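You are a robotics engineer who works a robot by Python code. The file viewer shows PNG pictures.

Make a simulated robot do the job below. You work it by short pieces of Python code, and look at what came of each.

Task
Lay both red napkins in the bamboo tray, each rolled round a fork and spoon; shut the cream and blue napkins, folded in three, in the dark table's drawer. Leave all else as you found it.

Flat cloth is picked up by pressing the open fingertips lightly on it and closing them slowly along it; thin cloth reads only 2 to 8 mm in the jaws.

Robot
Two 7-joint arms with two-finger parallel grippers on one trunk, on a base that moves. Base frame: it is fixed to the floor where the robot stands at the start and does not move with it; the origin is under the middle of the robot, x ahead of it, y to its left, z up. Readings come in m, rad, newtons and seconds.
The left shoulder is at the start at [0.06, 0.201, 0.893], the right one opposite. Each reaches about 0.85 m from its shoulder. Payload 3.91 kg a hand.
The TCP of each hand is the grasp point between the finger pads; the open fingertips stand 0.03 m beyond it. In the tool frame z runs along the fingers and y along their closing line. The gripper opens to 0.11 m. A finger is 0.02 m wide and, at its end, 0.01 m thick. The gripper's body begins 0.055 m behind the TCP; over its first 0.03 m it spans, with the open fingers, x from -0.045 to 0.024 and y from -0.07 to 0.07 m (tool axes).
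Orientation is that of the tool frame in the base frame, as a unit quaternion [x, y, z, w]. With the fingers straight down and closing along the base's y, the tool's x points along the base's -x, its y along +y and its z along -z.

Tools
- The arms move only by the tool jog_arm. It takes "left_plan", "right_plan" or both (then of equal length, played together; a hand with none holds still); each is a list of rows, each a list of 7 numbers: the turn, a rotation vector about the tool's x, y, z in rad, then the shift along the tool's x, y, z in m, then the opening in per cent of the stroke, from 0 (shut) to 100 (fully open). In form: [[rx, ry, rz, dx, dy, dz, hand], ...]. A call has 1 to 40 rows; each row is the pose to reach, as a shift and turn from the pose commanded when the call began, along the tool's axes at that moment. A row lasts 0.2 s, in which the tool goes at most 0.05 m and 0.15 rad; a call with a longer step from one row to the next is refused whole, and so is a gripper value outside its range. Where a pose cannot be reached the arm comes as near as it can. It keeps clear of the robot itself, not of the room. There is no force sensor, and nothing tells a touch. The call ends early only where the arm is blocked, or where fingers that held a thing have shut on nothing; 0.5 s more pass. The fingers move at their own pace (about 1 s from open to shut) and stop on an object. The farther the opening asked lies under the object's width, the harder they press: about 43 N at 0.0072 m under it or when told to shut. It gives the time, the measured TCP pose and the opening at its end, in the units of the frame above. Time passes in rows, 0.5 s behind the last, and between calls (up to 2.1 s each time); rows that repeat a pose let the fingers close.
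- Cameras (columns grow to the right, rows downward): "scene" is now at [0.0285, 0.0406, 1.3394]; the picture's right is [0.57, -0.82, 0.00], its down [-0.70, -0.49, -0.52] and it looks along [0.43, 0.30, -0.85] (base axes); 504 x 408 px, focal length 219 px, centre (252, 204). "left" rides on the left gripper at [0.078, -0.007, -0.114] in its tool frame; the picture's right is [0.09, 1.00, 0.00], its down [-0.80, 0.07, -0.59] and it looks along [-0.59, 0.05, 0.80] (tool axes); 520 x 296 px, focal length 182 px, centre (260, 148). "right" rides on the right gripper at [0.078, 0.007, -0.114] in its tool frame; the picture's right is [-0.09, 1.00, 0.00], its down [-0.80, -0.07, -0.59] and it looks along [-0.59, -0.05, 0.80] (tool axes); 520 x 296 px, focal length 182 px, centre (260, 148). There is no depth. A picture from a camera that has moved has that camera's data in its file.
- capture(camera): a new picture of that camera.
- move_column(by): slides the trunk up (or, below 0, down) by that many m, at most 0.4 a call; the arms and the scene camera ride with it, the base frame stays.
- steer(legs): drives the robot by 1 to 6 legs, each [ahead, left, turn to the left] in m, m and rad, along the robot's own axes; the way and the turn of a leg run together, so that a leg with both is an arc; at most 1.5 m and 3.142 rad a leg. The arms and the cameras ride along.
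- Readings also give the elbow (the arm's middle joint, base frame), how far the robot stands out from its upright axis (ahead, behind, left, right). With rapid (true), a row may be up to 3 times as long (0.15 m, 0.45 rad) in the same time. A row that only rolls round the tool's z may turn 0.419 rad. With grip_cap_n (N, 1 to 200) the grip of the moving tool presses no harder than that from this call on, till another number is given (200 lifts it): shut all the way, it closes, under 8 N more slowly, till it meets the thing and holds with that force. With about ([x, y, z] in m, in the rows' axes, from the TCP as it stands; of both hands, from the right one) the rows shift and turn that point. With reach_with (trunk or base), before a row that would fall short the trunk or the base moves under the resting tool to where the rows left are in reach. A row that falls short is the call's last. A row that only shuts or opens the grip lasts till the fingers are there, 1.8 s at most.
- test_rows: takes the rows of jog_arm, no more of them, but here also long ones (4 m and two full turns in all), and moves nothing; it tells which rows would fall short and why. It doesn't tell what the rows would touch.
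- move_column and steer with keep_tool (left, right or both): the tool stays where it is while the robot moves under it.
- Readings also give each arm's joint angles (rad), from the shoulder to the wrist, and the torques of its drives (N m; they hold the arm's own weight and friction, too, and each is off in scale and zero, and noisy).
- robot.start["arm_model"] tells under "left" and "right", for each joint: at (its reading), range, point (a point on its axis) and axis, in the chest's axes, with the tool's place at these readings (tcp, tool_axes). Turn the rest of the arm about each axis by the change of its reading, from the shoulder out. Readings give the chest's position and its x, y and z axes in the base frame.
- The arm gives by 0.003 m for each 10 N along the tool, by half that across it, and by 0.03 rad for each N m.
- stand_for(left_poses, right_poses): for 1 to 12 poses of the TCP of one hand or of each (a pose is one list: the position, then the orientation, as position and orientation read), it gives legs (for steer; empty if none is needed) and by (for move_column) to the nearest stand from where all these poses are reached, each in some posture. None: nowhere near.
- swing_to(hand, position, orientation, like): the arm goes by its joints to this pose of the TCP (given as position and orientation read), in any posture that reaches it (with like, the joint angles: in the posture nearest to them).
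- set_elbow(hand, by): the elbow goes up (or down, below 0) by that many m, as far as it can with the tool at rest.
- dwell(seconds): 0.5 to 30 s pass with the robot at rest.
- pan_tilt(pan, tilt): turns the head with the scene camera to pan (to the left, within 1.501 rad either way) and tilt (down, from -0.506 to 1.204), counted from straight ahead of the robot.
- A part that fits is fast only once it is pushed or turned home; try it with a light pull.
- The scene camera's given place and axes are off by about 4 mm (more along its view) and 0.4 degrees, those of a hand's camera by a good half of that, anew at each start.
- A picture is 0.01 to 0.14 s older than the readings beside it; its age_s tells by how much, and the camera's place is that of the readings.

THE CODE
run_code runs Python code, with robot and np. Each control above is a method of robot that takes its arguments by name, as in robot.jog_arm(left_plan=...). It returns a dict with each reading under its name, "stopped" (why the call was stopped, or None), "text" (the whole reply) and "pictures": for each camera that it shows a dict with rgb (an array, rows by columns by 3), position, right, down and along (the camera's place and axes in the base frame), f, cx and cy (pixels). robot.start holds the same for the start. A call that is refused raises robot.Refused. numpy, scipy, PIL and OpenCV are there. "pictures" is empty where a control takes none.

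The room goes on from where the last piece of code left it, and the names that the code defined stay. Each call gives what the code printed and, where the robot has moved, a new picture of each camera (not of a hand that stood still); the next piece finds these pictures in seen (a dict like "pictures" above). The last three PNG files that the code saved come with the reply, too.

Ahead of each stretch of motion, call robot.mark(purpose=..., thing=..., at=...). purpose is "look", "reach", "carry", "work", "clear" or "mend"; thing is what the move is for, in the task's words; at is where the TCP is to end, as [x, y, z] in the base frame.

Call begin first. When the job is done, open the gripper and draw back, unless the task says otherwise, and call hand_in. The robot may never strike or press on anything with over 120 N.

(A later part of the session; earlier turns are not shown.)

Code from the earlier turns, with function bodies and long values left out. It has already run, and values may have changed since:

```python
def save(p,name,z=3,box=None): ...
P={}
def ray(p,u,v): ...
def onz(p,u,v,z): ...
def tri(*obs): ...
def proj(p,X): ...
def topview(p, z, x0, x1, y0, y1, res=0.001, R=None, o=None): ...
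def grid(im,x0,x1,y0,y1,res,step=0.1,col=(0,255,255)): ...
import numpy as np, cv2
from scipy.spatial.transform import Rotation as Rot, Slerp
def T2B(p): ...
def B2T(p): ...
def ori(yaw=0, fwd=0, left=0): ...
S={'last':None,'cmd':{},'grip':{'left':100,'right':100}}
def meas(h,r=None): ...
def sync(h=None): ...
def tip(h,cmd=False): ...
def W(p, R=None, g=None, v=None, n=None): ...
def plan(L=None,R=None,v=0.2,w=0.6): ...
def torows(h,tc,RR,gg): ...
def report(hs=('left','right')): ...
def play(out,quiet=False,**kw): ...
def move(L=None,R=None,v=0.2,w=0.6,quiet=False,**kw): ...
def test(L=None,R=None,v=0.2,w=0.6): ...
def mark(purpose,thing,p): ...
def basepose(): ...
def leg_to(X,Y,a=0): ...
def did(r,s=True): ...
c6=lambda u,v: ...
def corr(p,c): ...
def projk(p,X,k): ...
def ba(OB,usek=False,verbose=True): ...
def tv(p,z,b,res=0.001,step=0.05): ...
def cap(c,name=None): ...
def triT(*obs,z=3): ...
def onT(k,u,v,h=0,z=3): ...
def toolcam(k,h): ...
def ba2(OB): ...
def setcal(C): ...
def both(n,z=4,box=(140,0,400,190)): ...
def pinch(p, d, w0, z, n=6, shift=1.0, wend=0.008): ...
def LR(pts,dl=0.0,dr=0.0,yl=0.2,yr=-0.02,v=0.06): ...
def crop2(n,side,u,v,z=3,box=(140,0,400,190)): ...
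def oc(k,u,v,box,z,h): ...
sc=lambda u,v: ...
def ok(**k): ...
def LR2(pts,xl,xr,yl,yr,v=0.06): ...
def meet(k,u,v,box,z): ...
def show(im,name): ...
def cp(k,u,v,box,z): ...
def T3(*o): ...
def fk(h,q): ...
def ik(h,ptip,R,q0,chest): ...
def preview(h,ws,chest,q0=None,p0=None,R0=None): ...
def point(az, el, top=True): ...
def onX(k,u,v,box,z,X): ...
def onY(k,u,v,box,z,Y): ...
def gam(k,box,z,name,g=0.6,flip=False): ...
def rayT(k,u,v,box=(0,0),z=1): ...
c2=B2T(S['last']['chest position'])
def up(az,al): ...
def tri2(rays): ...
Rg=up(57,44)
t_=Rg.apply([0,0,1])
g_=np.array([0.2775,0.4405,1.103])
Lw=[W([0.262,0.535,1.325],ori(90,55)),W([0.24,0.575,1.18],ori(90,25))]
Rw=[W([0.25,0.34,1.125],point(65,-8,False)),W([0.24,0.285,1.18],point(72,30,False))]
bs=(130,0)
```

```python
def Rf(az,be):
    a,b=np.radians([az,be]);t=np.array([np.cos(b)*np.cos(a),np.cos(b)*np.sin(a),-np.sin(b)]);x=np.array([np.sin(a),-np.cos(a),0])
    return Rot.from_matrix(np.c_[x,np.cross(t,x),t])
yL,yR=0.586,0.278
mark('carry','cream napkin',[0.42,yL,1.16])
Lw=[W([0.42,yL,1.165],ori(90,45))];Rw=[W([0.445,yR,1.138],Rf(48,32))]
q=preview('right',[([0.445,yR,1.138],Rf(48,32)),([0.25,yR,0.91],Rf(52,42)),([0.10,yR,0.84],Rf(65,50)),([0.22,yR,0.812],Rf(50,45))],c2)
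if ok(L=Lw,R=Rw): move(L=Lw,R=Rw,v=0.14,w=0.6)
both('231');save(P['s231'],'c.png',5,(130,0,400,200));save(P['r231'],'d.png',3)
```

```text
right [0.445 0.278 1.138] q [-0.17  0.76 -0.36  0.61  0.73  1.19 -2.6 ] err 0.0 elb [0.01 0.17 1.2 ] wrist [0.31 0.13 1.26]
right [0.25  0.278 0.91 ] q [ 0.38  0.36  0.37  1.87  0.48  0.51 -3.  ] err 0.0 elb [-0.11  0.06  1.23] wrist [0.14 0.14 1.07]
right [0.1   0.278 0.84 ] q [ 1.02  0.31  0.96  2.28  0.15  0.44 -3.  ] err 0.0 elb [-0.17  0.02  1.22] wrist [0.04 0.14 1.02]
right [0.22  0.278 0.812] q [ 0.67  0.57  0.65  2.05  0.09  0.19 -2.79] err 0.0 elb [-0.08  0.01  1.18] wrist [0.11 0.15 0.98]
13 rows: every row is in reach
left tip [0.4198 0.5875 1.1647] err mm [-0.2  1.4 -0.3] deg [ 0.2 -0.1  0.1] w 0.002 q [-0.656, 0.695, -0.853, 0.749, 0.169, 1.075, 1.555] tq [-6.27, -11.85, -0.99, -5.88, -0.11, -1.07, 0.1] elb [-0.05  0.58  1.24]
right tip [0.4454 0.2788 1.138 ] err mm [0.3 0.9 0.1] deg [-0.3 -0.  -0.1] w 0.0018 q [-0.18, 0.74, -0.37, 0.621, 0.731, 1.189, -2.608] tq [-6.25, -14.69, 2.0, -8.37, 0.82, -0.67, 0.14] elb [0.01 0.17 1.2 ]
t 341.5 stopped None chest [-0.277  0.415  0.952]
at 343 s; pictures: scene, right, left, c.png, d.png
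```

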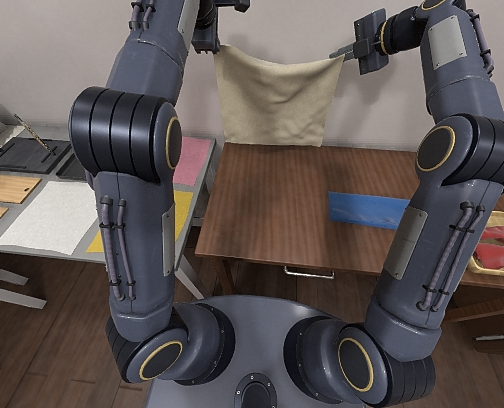

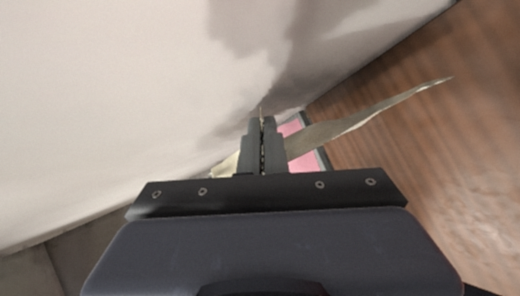

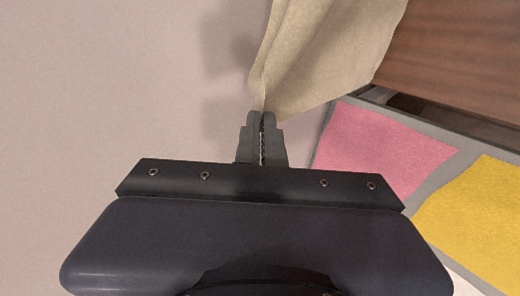

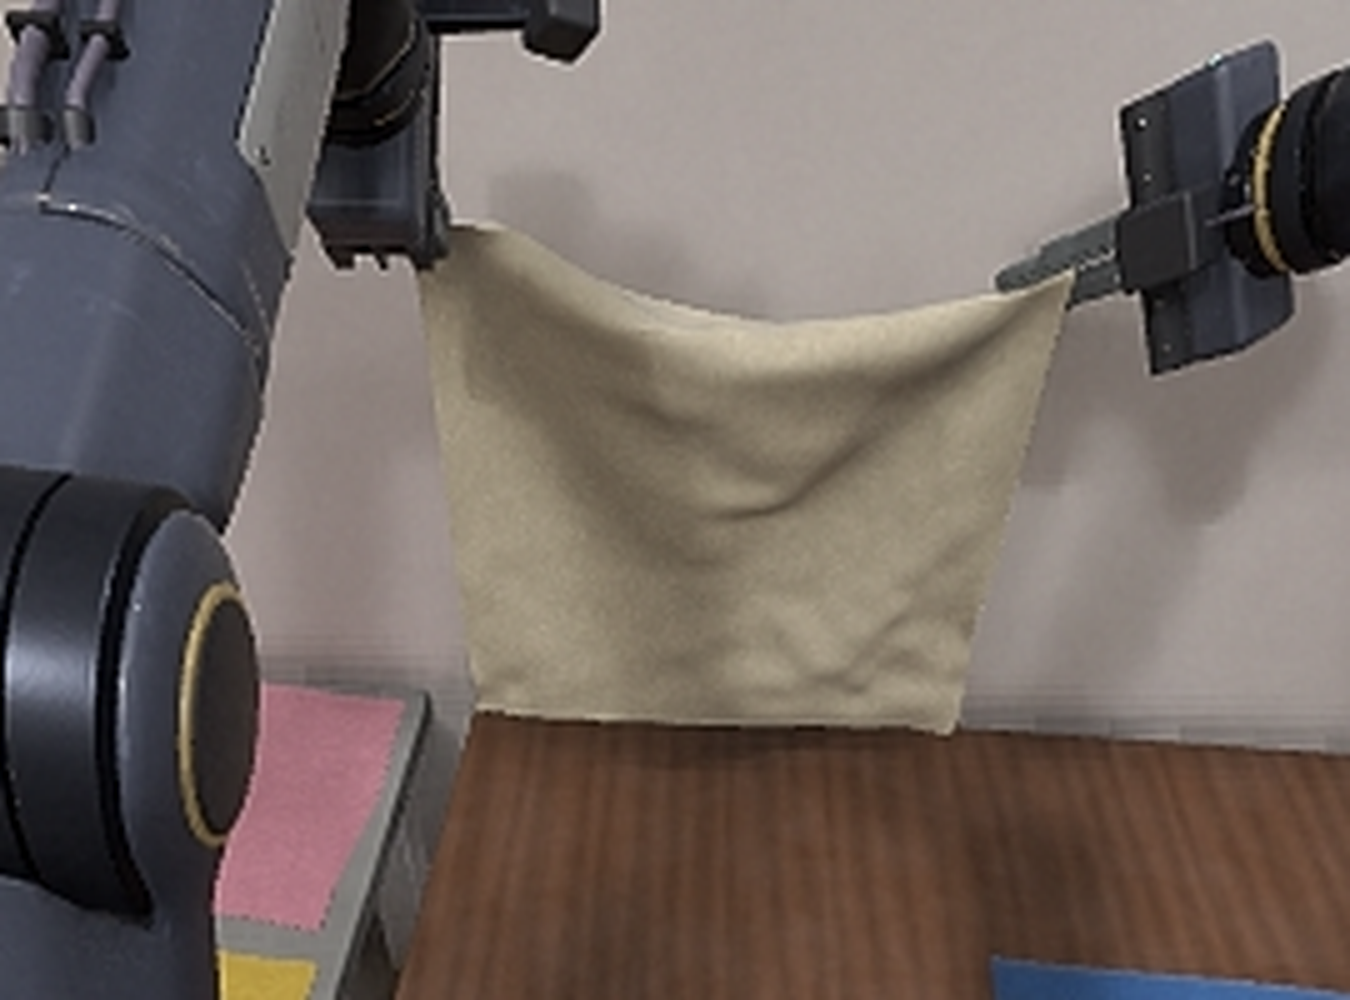

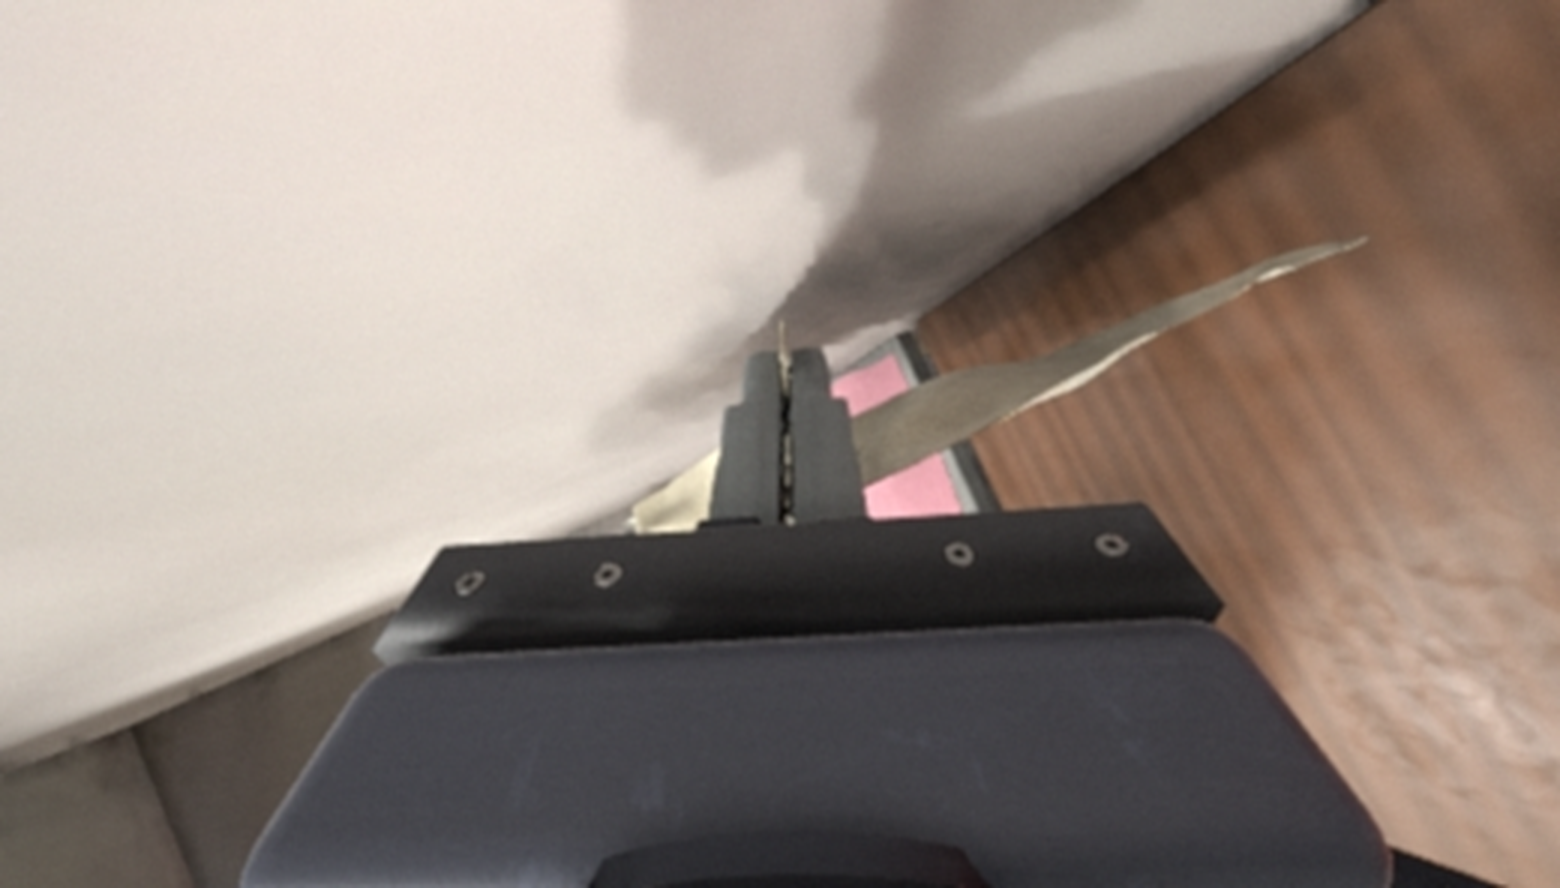

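```python
print('bl',T3(cp('s231',477,710,bs,5),cp('l231',373,82,(0,0),1)))
print('br',T3(cp('s231',955,735,bs,5),cp('r231',1365,238,(0,0),3)))
for X in (0.41,):
    pts=np.array([onX('s231',u,v,bs,5,X) for u,v in [(450,222),(510,228),(600,280),(700,312),(780,322),(880,312),(1000,292),(1075,270)]]);print(pts.tolist(),np.linalg.norm(np.diff(pts,axis=0),axis=1).sum())
for Ra,Rb,Rc in [(Rf(45,50),ori(110,5,30),ori(120,15,40)),(Rf(35,52),ori(115,8,25),Rf(35,55)),(ori(125,25,30),ori(110,10,30),ori(125,10,42))]:
    print();preview('right',[([0.25,yR,0.91],Ra),([0.10,yR,0.84],Rb),([0.22,yR,0.812],Rc)],c2)
```

```text
bl (array([0.4195, 0.5994, 0.8512]), [0.0029, 0.0029])
br (array([0.4038, 0.247 , 0.8696]), [0.0023, 0.0023])
[[0.41, 0.575, 1.171], [0.41, 0.544, 1.169], [0.41, 0.498, 1.147], [0.41, 0.445, 1.134], [0.41, 0.402, 1.131], [0.41, 0.35, 1.137], [0.41, 0.292, 1.149], [0.41, 0.258, 1.16]] 0.32703874065648386

right [0.25  0.278 0.91 ] q [-0.37  0.34 -0.42  1.86  0.59  0.56 -2.88] err 0.0 elb [-0.11  0.14  1.27] wrist [0.14 0.17 1.09]
right [0.1   0.278 0.84 ] q [-0.45  0.3  -0.59  2.12  0.5   0.77 -2.41] err 0.0 elb [-0.13  0.14  1.27] wrist [0.08 0.16 1.04]
right [0.22  0.278 0.812] q [-0.09  0.58 -0.35  1.84  0.9   0.78 -2.99] err 0.0 elb [-0.04  0.13  1.22] wrist [0.16 0.13 0.98]

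right [0.25  0.278 0.91 ] q [-0.54  0.34 -0.54  1.9   0.47  0.45 -2.58] err 0.0 elb [-0.12  0.16  1.27] wrist [0.13 0.19 1.1 ]
right [0.1   0.278 0.84 ] q [-0.58  0.27 -0.65  2.16  0.41  0.67 -2.38] err 0.0 elb [-0.15  0.15  1.28] wrist [0.07 0.18 1.05]
right [0.22  0.278 0.812] q [-0.21  0.46 -0.23  2.07  0.7   0.18 -2.9 ] err 0.0 elb [-0.07  0.14  1.25] wrist [0.11 0.2  1.  ]

right [0.25  0.278 0.91 ] q [-0.37  0.37 -0.46  1.81  0.61  0.66 -2.71] err 0.0 elb [-0.11  0.15  1.26] wrist [0.16 0.16 1.09]
right [0.1   0.278 0.84 ] q [-0.44  0.25 -0.56  2.19  0.54  0.66 -2.47] err 0.0 elb [-0.15  0.13  1.27] wrist [0.06 0.16 1.04]
right [0.22  0.278 0.812] q [-0.08  0.62 -0.35  1.76  0.83  0.89 -2.99] err 0.0 elb [-0.02  0.13  1.22] wrist [0.18 0.12 0.98]
at 343 s; pictures: none, as the robot has not moved
```

```python
mark('work','cream napkin',[0.055,0.586,0.83])
yL,yR=0.586,0.268
Lw=[W([x,yL,z],ori(90,f)) for x,z,f in [(0.40,1.115,42),(0.33,1.03,36),(0.22,0.93,25),(0.12,0.86,16),(0.055,0.83,10)]]
Rw=[W([x,yR,z],R_) for x,z,R_ in [(0.428,1.07,Rf(47,36)),(0.362,0.99,Rf(46,45)),(0.258,0.902,ori(122,22,30)),(0.162,0.852,ori(114,10,30)),(0.10,0.836,ori(110,5,30))]]
if ok(L=Lw,R=Rw): move(L=Lw,R=Rw,v=0.16)
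both('232');save(P['s232'],'c.png',6,(170,130,380,290));show(tv(P['s232'],0.801,(-0.03,0.5,0.15,0.68),0.0005),'d.png')
```

```text
15 rows: every row is in reach
left tip [0.0546 0.5876 0.8305] err mm [-0.3  1.6  0.6] deg [ 0.1  0.2 -0.1] w 0.002 q [-1.363, 0.332, -1.234, 2.323, -0.103, 0.586, 1.785] tq [-2.7, -0.44, 0.09, -3.64, -0.15, -0.19, 0.12] elb [-0.2   0.62  1.29]
right tip [0.1003 0.269  0.8361] err mm [0.2 1.  0. ] deg [ 0.1 -0.1  0.1] w 0.0018 q [-0.443, 0.295, -0.623, 2.128, 0.522, 0.778, -2.464] tq [-3.52, -6.26, 2.13, -5.02, 0.19, 0.27, 0.28] elb [-0.13  0.14  1.27]
t 347.0 stopped None chest [-0.278  0.415  0.952]
at 347 s; pictures: scene, right, left, c.png, d.png
```

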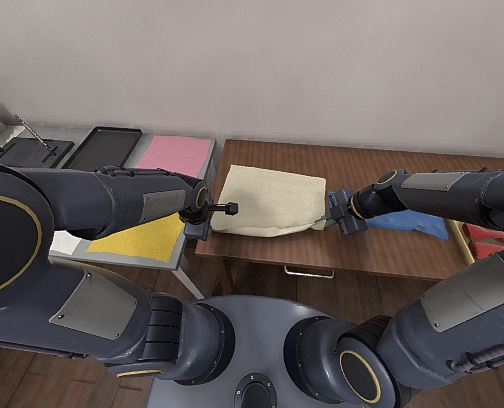

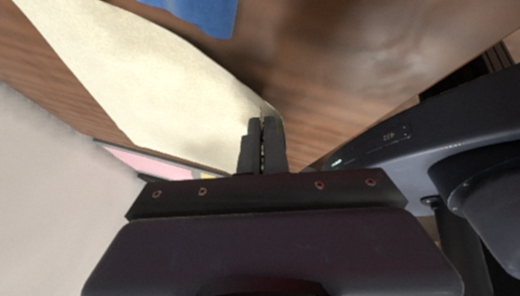

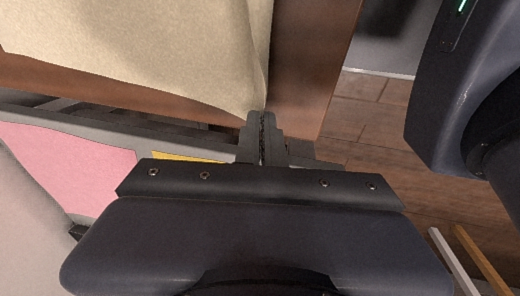

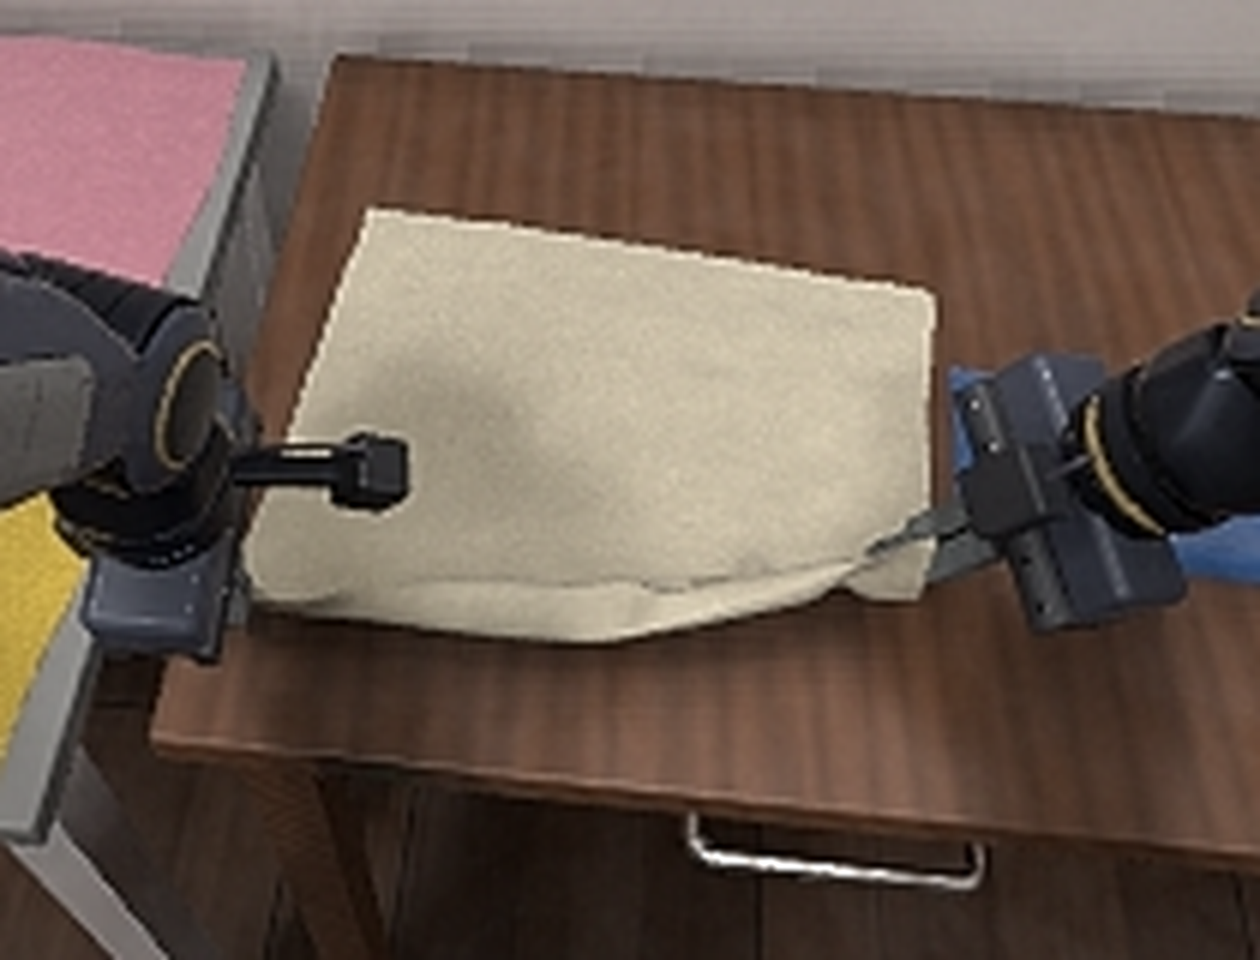

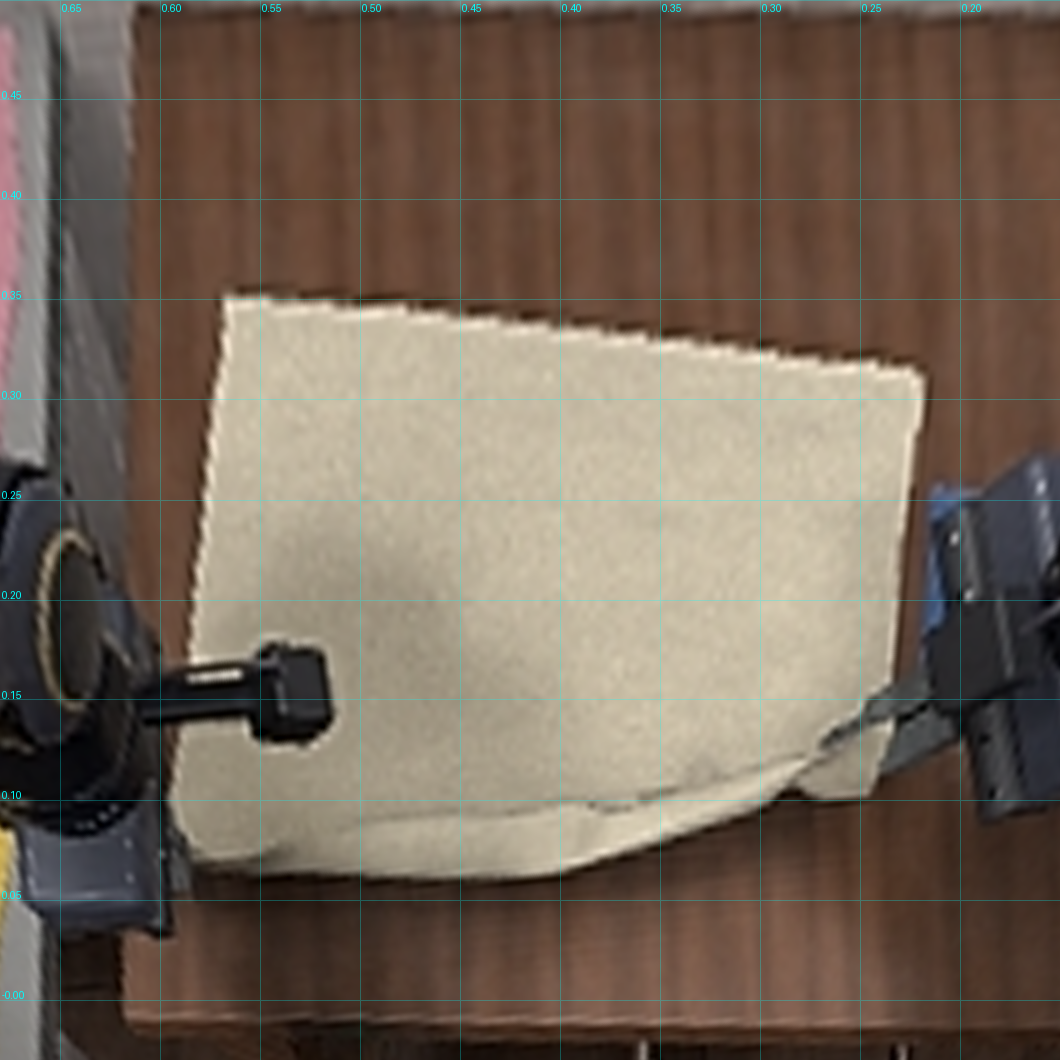

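```python
def low(p,R):
    pts=[[x,y,-0.085] for x in(-0.045,0.024) for y in(-0.07,0.07)]+[[0.10,0,-0.13],[0.01,0.02,0],[-0.01,0.02,0],[0.01,-0.02,0],[-0.01,-0.02,0]]
    w=np.array(p)+R.apply(pts);return w[:5][w[:5,2].argmin()].round(3),w[5:,2].min().round(3)
Rc=ori(118,14,38);print(low([0.168,0.255,0.815],Rc))
mark('work','cream napkin',[0.177,0.577,0.807])
Lw=[W([0.078,0.585,0.855],ori(88,6)),W([0.125,0.581,0.862],ori(86,2)),W([0.16,0.578,0.838],ori(84,0)),W([0.177,0.577,0.808],ori(84,0))]
Rw=[W([0.106,0.266,0.84],ori(112,7,32)),W([0.132,0.261,0.84],ori(115,10,35)),W([0.154,0.257,0.828],ori(117,13,37)),W([0.168,0.255,0.815],Rc)]
if ok(L=Lw,R=Rw): move(L=Lw,R=Rw,v=0.10,w=0.5)
both('233');save(P['r233'],'b.png',3);save(P['l233'],'c.png',3);show(tv(P['s233'],0.803,(-0.03,0.45,0.15,0.68),0.0005),'d.png')
```

```text
(array([0.104, 0.164, 0.835]), np.float64(0.801))
6 rows: every row is in reach
left tip [0.1768 0.5784 0.8077] err mm [-0.1  1.4 -0.3] deg [0.  0.2 0. ] w 0.002 q [-0.766, 0.707, -0.833, 1.787, 0.202, 0.867, 1.395] tq [-5.35, -9.37, -1.11, -3.79, -0.12, -0.19, 0.04] elb [-0.06  0.56  1.25]
right tip [0.1682 0.2565 0.8157] err mm [0.2 1.5 0.7] deg [-0.   0.1  0.1] w 0.0018 q [-0.129, 0.449, -0.445, 2.005, 0.853, 0.773, -3.007] tq [-3.63, -8.35, 2.14, -4.71, 0.38, 0.4, 0.13] elb [-0.07  0.13  1.24]
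t 349.6 stopped None chest [-0.278  0.415  0.952]
at 350 s; pictures: scene, right, left, b.png, c.png, d.png
```

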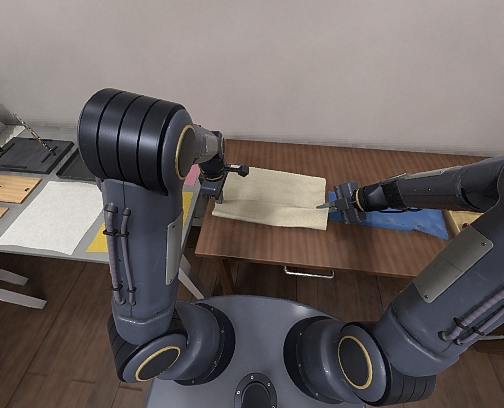

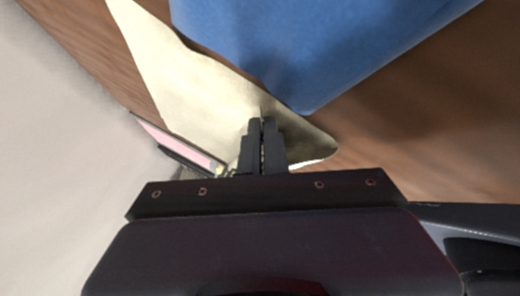

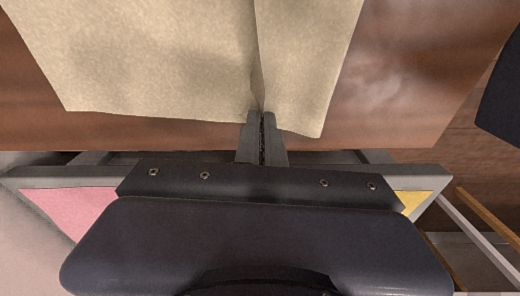

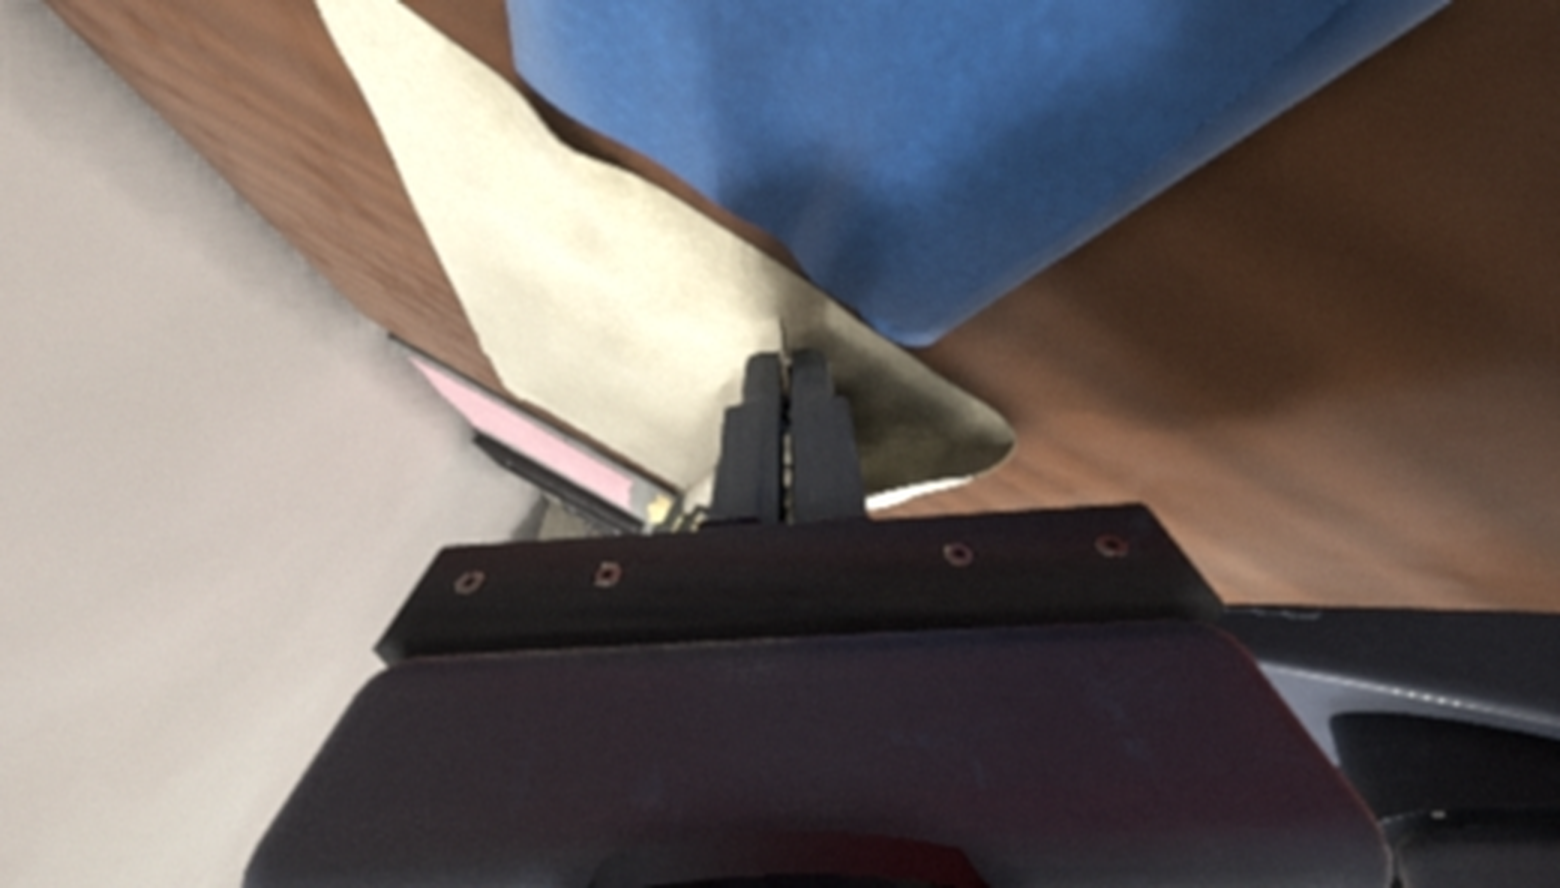

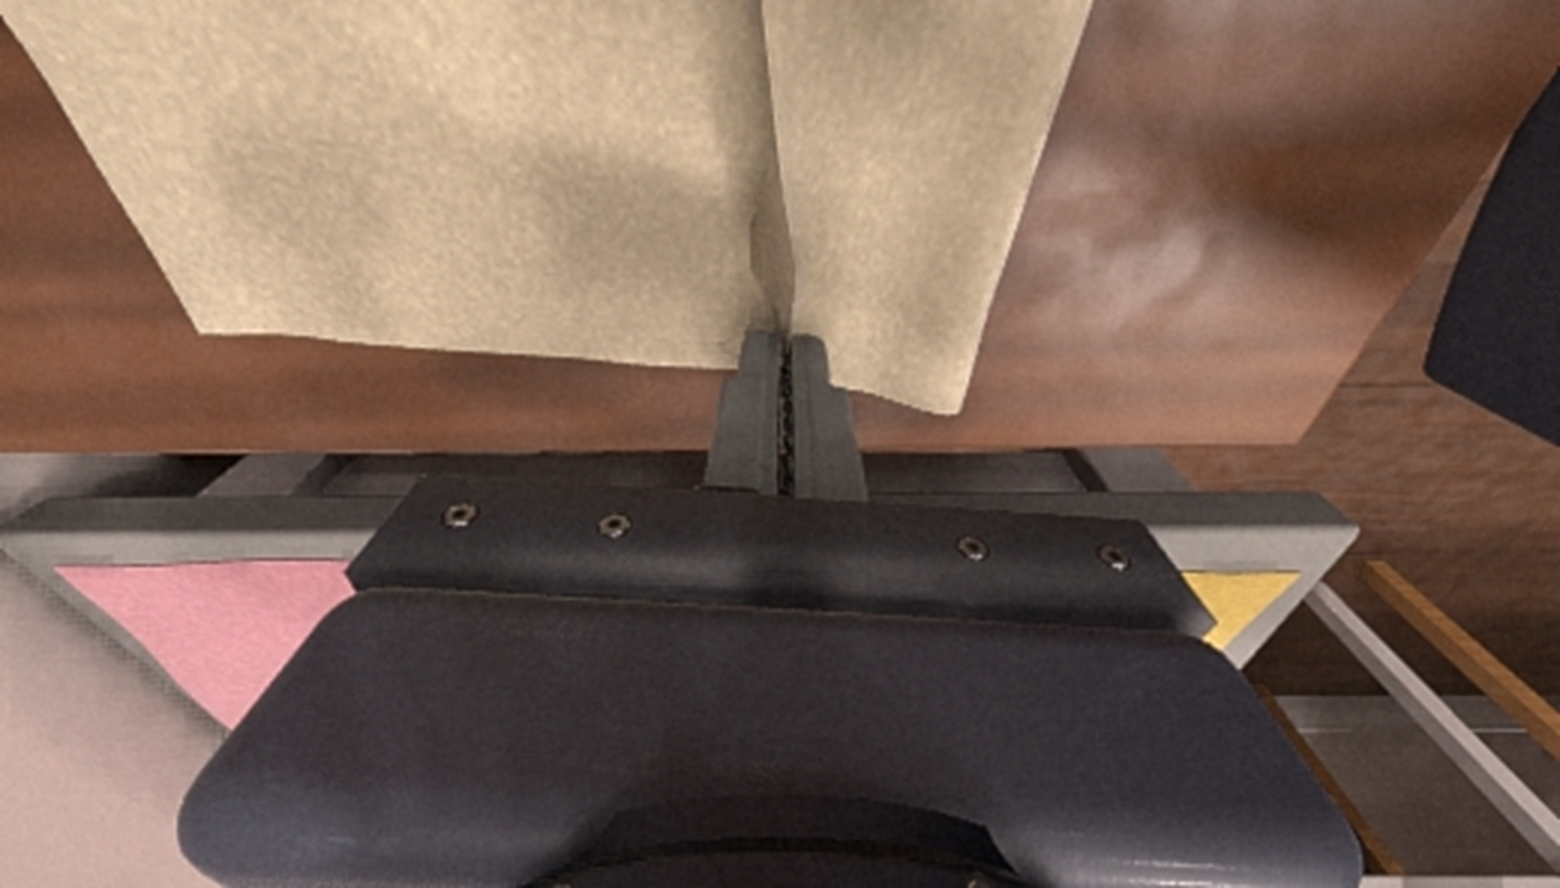

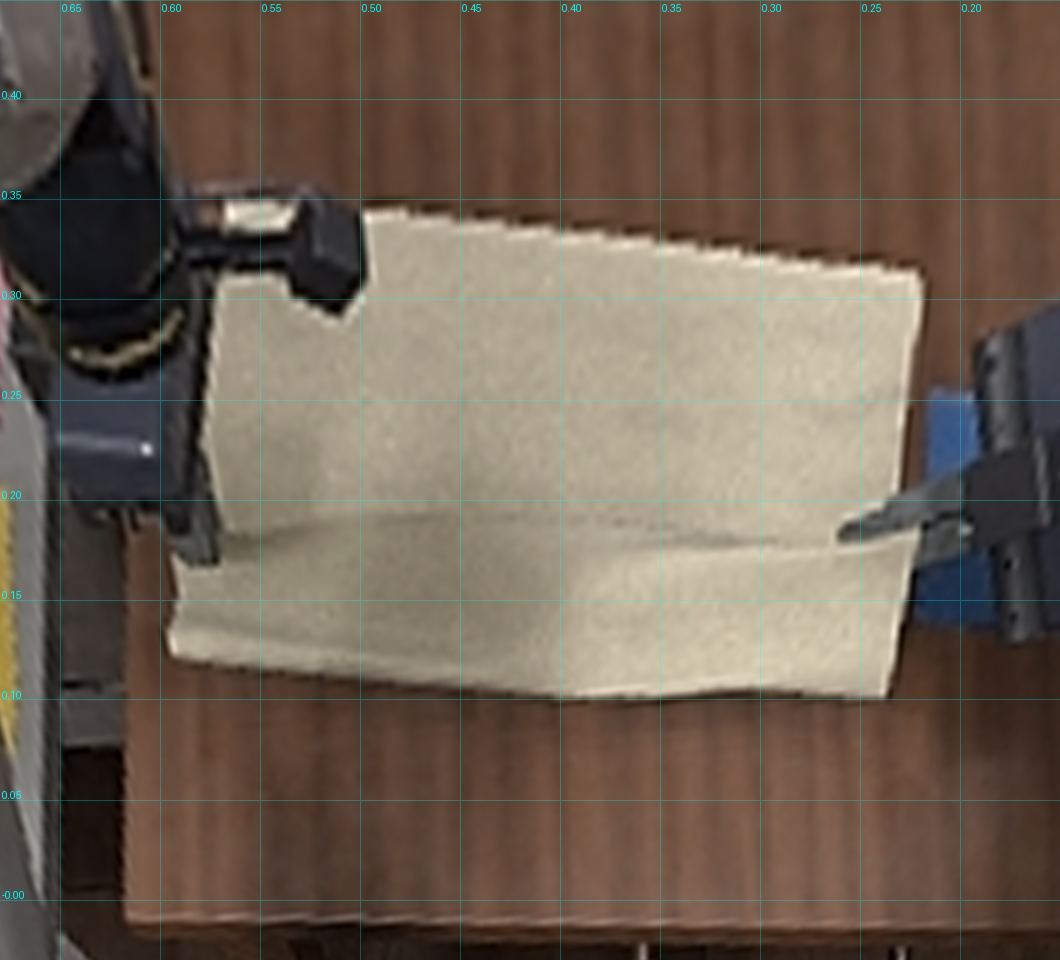

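```python
mark('clear','cream napkin',[0.30,0.56,0.87])
S['grip']['left']=S['grip']['right']=0.003/0.11*100
tR=Rc.apply([0,0,1]);pR=np.array([0.168,0.255,0.816])
Lw=[W([0.177,0.577,0.8042],g=0.003,n=1),W([0.196,0.575,0.8042],g=0.041,n=5),W([0.205,0.574,0.83],g=0.044),W([0.30,0.562,0.87],ori(84,0),g=0.05)]
Rw=[W(pR+[0,0,0.002],g=0.009,n=1),W(pR-0.01*tR+[0,0,0.002],g=0.010,n=2),W(pR+[-0.005,-0.05,0.022],g=0.012),W([0.24,0.20,0.885],ori(95,3,12),g=0.04)]
if ok(L=Lw,R=Rw): move(L=Lw,R=Rw,v=0.10,w=0.6)
both('234');save(P['r234'],'b.png',3);save(P['l234'],'c.png',3);show(tv(P['s234'],0.803,(-0.03,0.45,0.15,0.68),0.0005),'d.png')
```

```text
15 rows: every row is in reach
left tip [0.2995 0.5637 0.8704] err mm [-0.6  1.8  0.4] deg [-0.2 -0.1  0. ] w 0.0509 q [-0.586, 0.894, -0.77, 1.171, 0.239, 1.26, 1.424] tq [-6.48, -13.54, -1.28, -5.13, -0.05, -0.14, 0.06] elb [-0.    0.55  1.2 ]
right tip [0.2399 0.2016 0.8858] err mm [-0.2  1.9  0.8] deg [-0.4 -0.  -0.2] w 0.0401 q [-0.513, 0.595, -0.777, 1.494, 0.295, 1.133, -1.934] tq [-4.98, -9.98, 0.39, -6.88, 0.02, -0.02, 0.21] elb [-0.05  0.21  1.25]
t 354.1 stopped None chest [-0.277  0.415  0.952]
at 354 s; pictures: scene, right, left, b.png, c.png, d.png
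```

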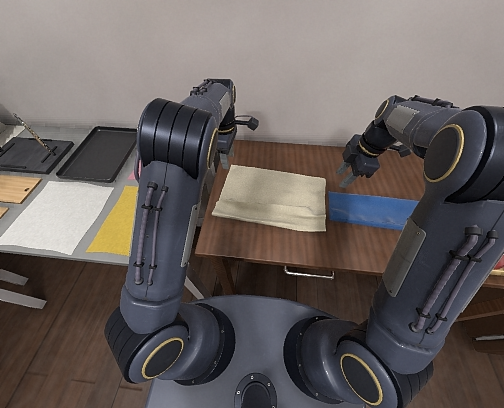

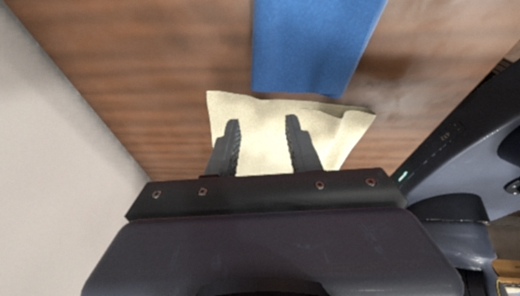

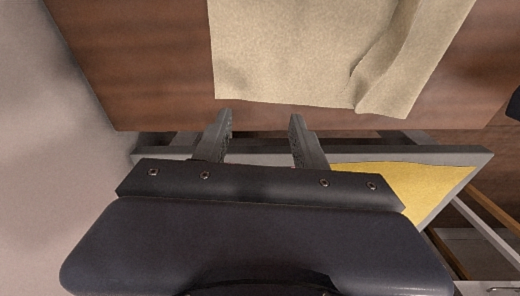

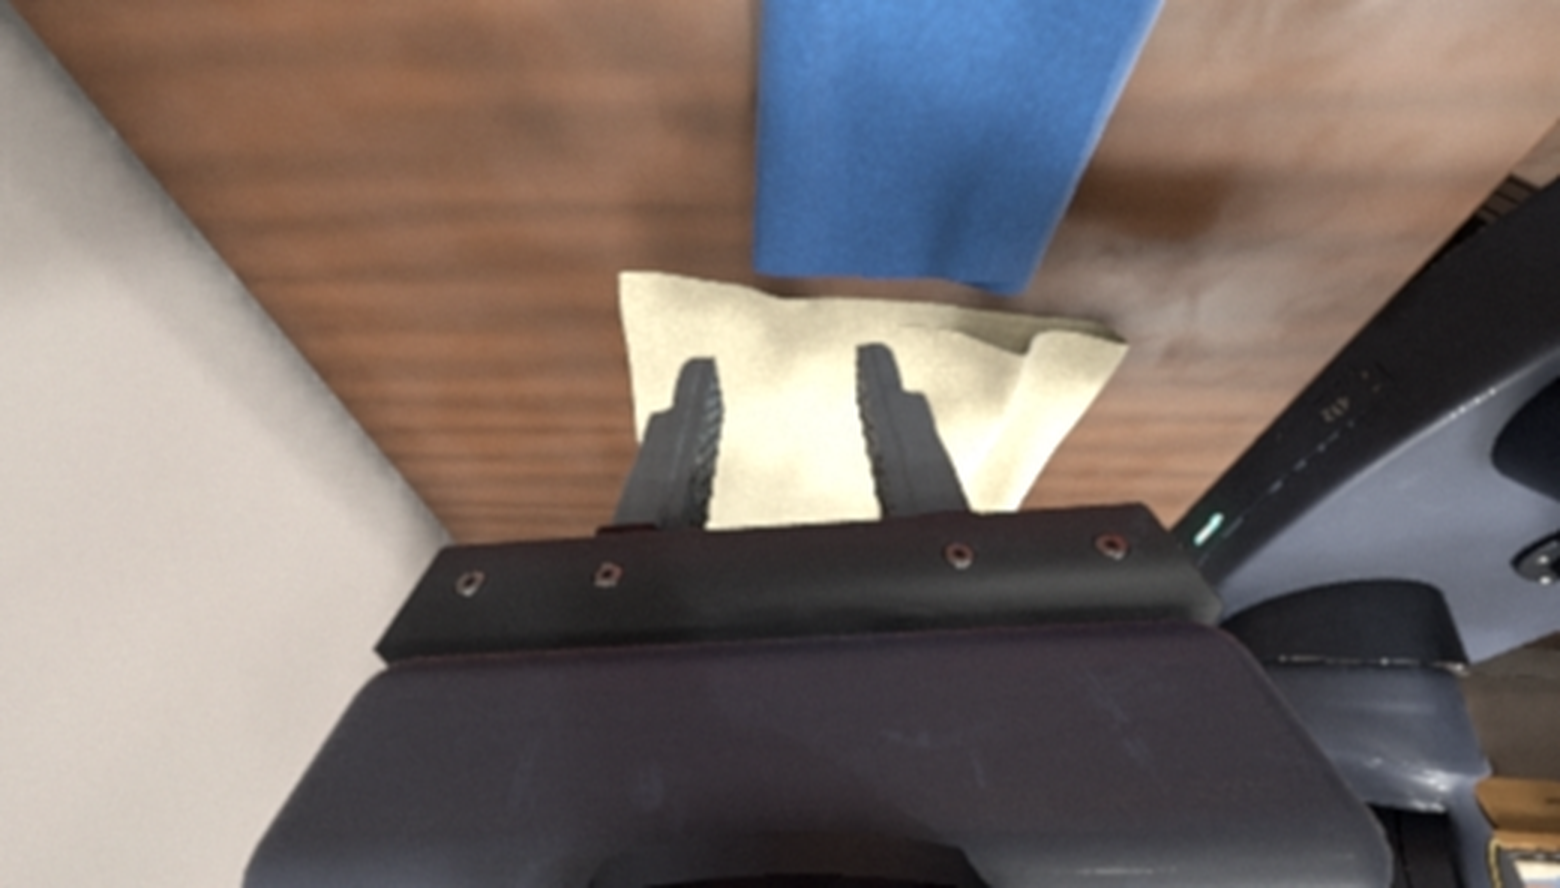

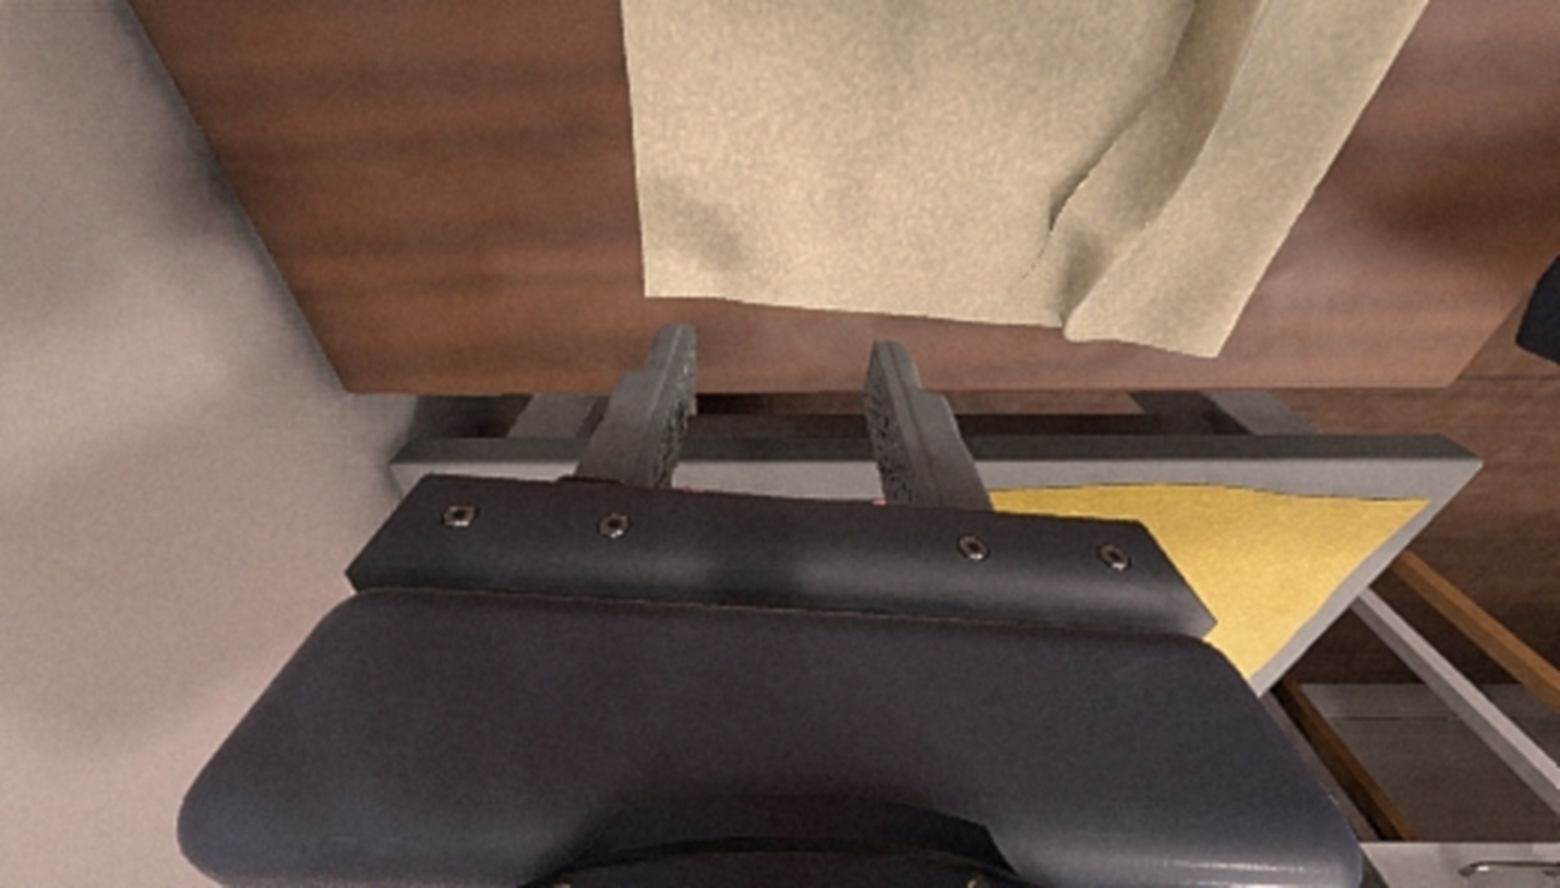

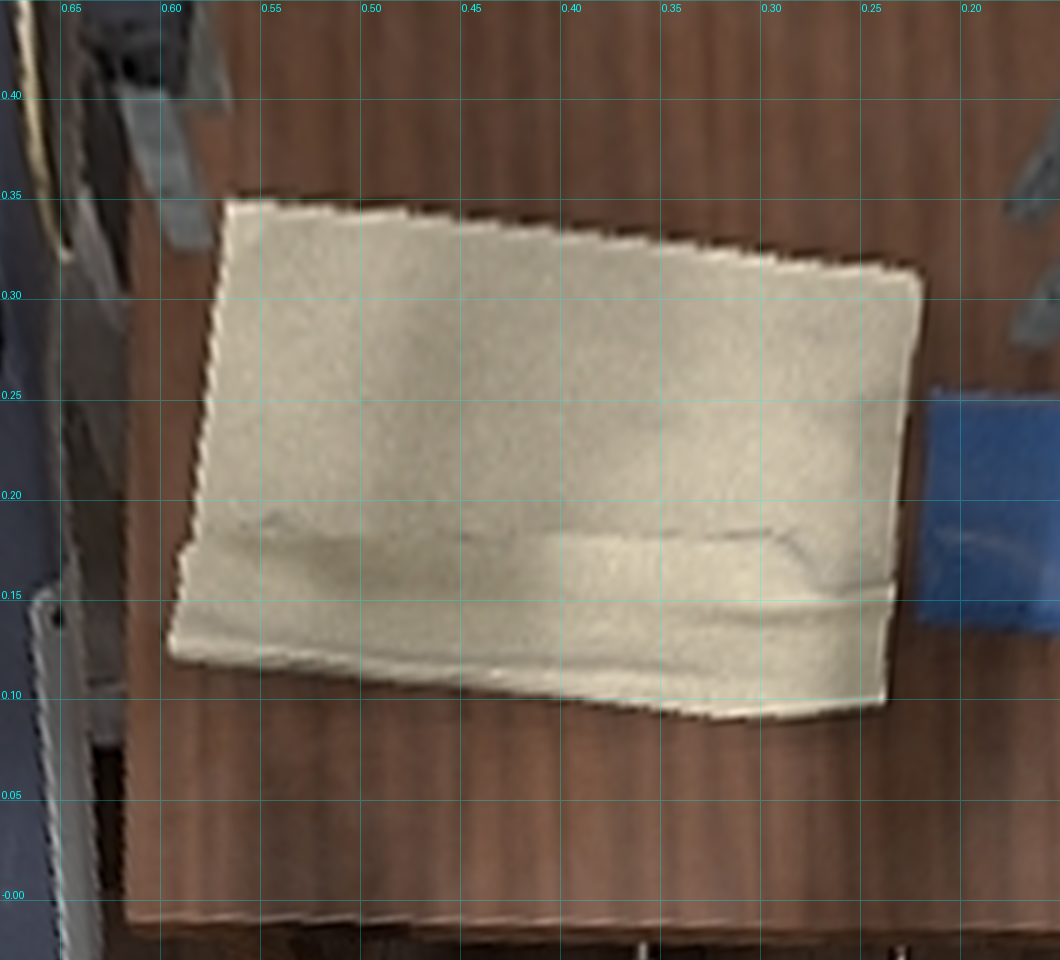

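```python
gam('l234',(320,0,490,130),8,'b.png',1.3);gam('r234',(270,85,390,180),11,'c.png',2.2);gam('s234',(205,185,335,240),11,'d.png',1.8)
```

```text
at 354 s; pictures: b.png, c.png, d.png
```

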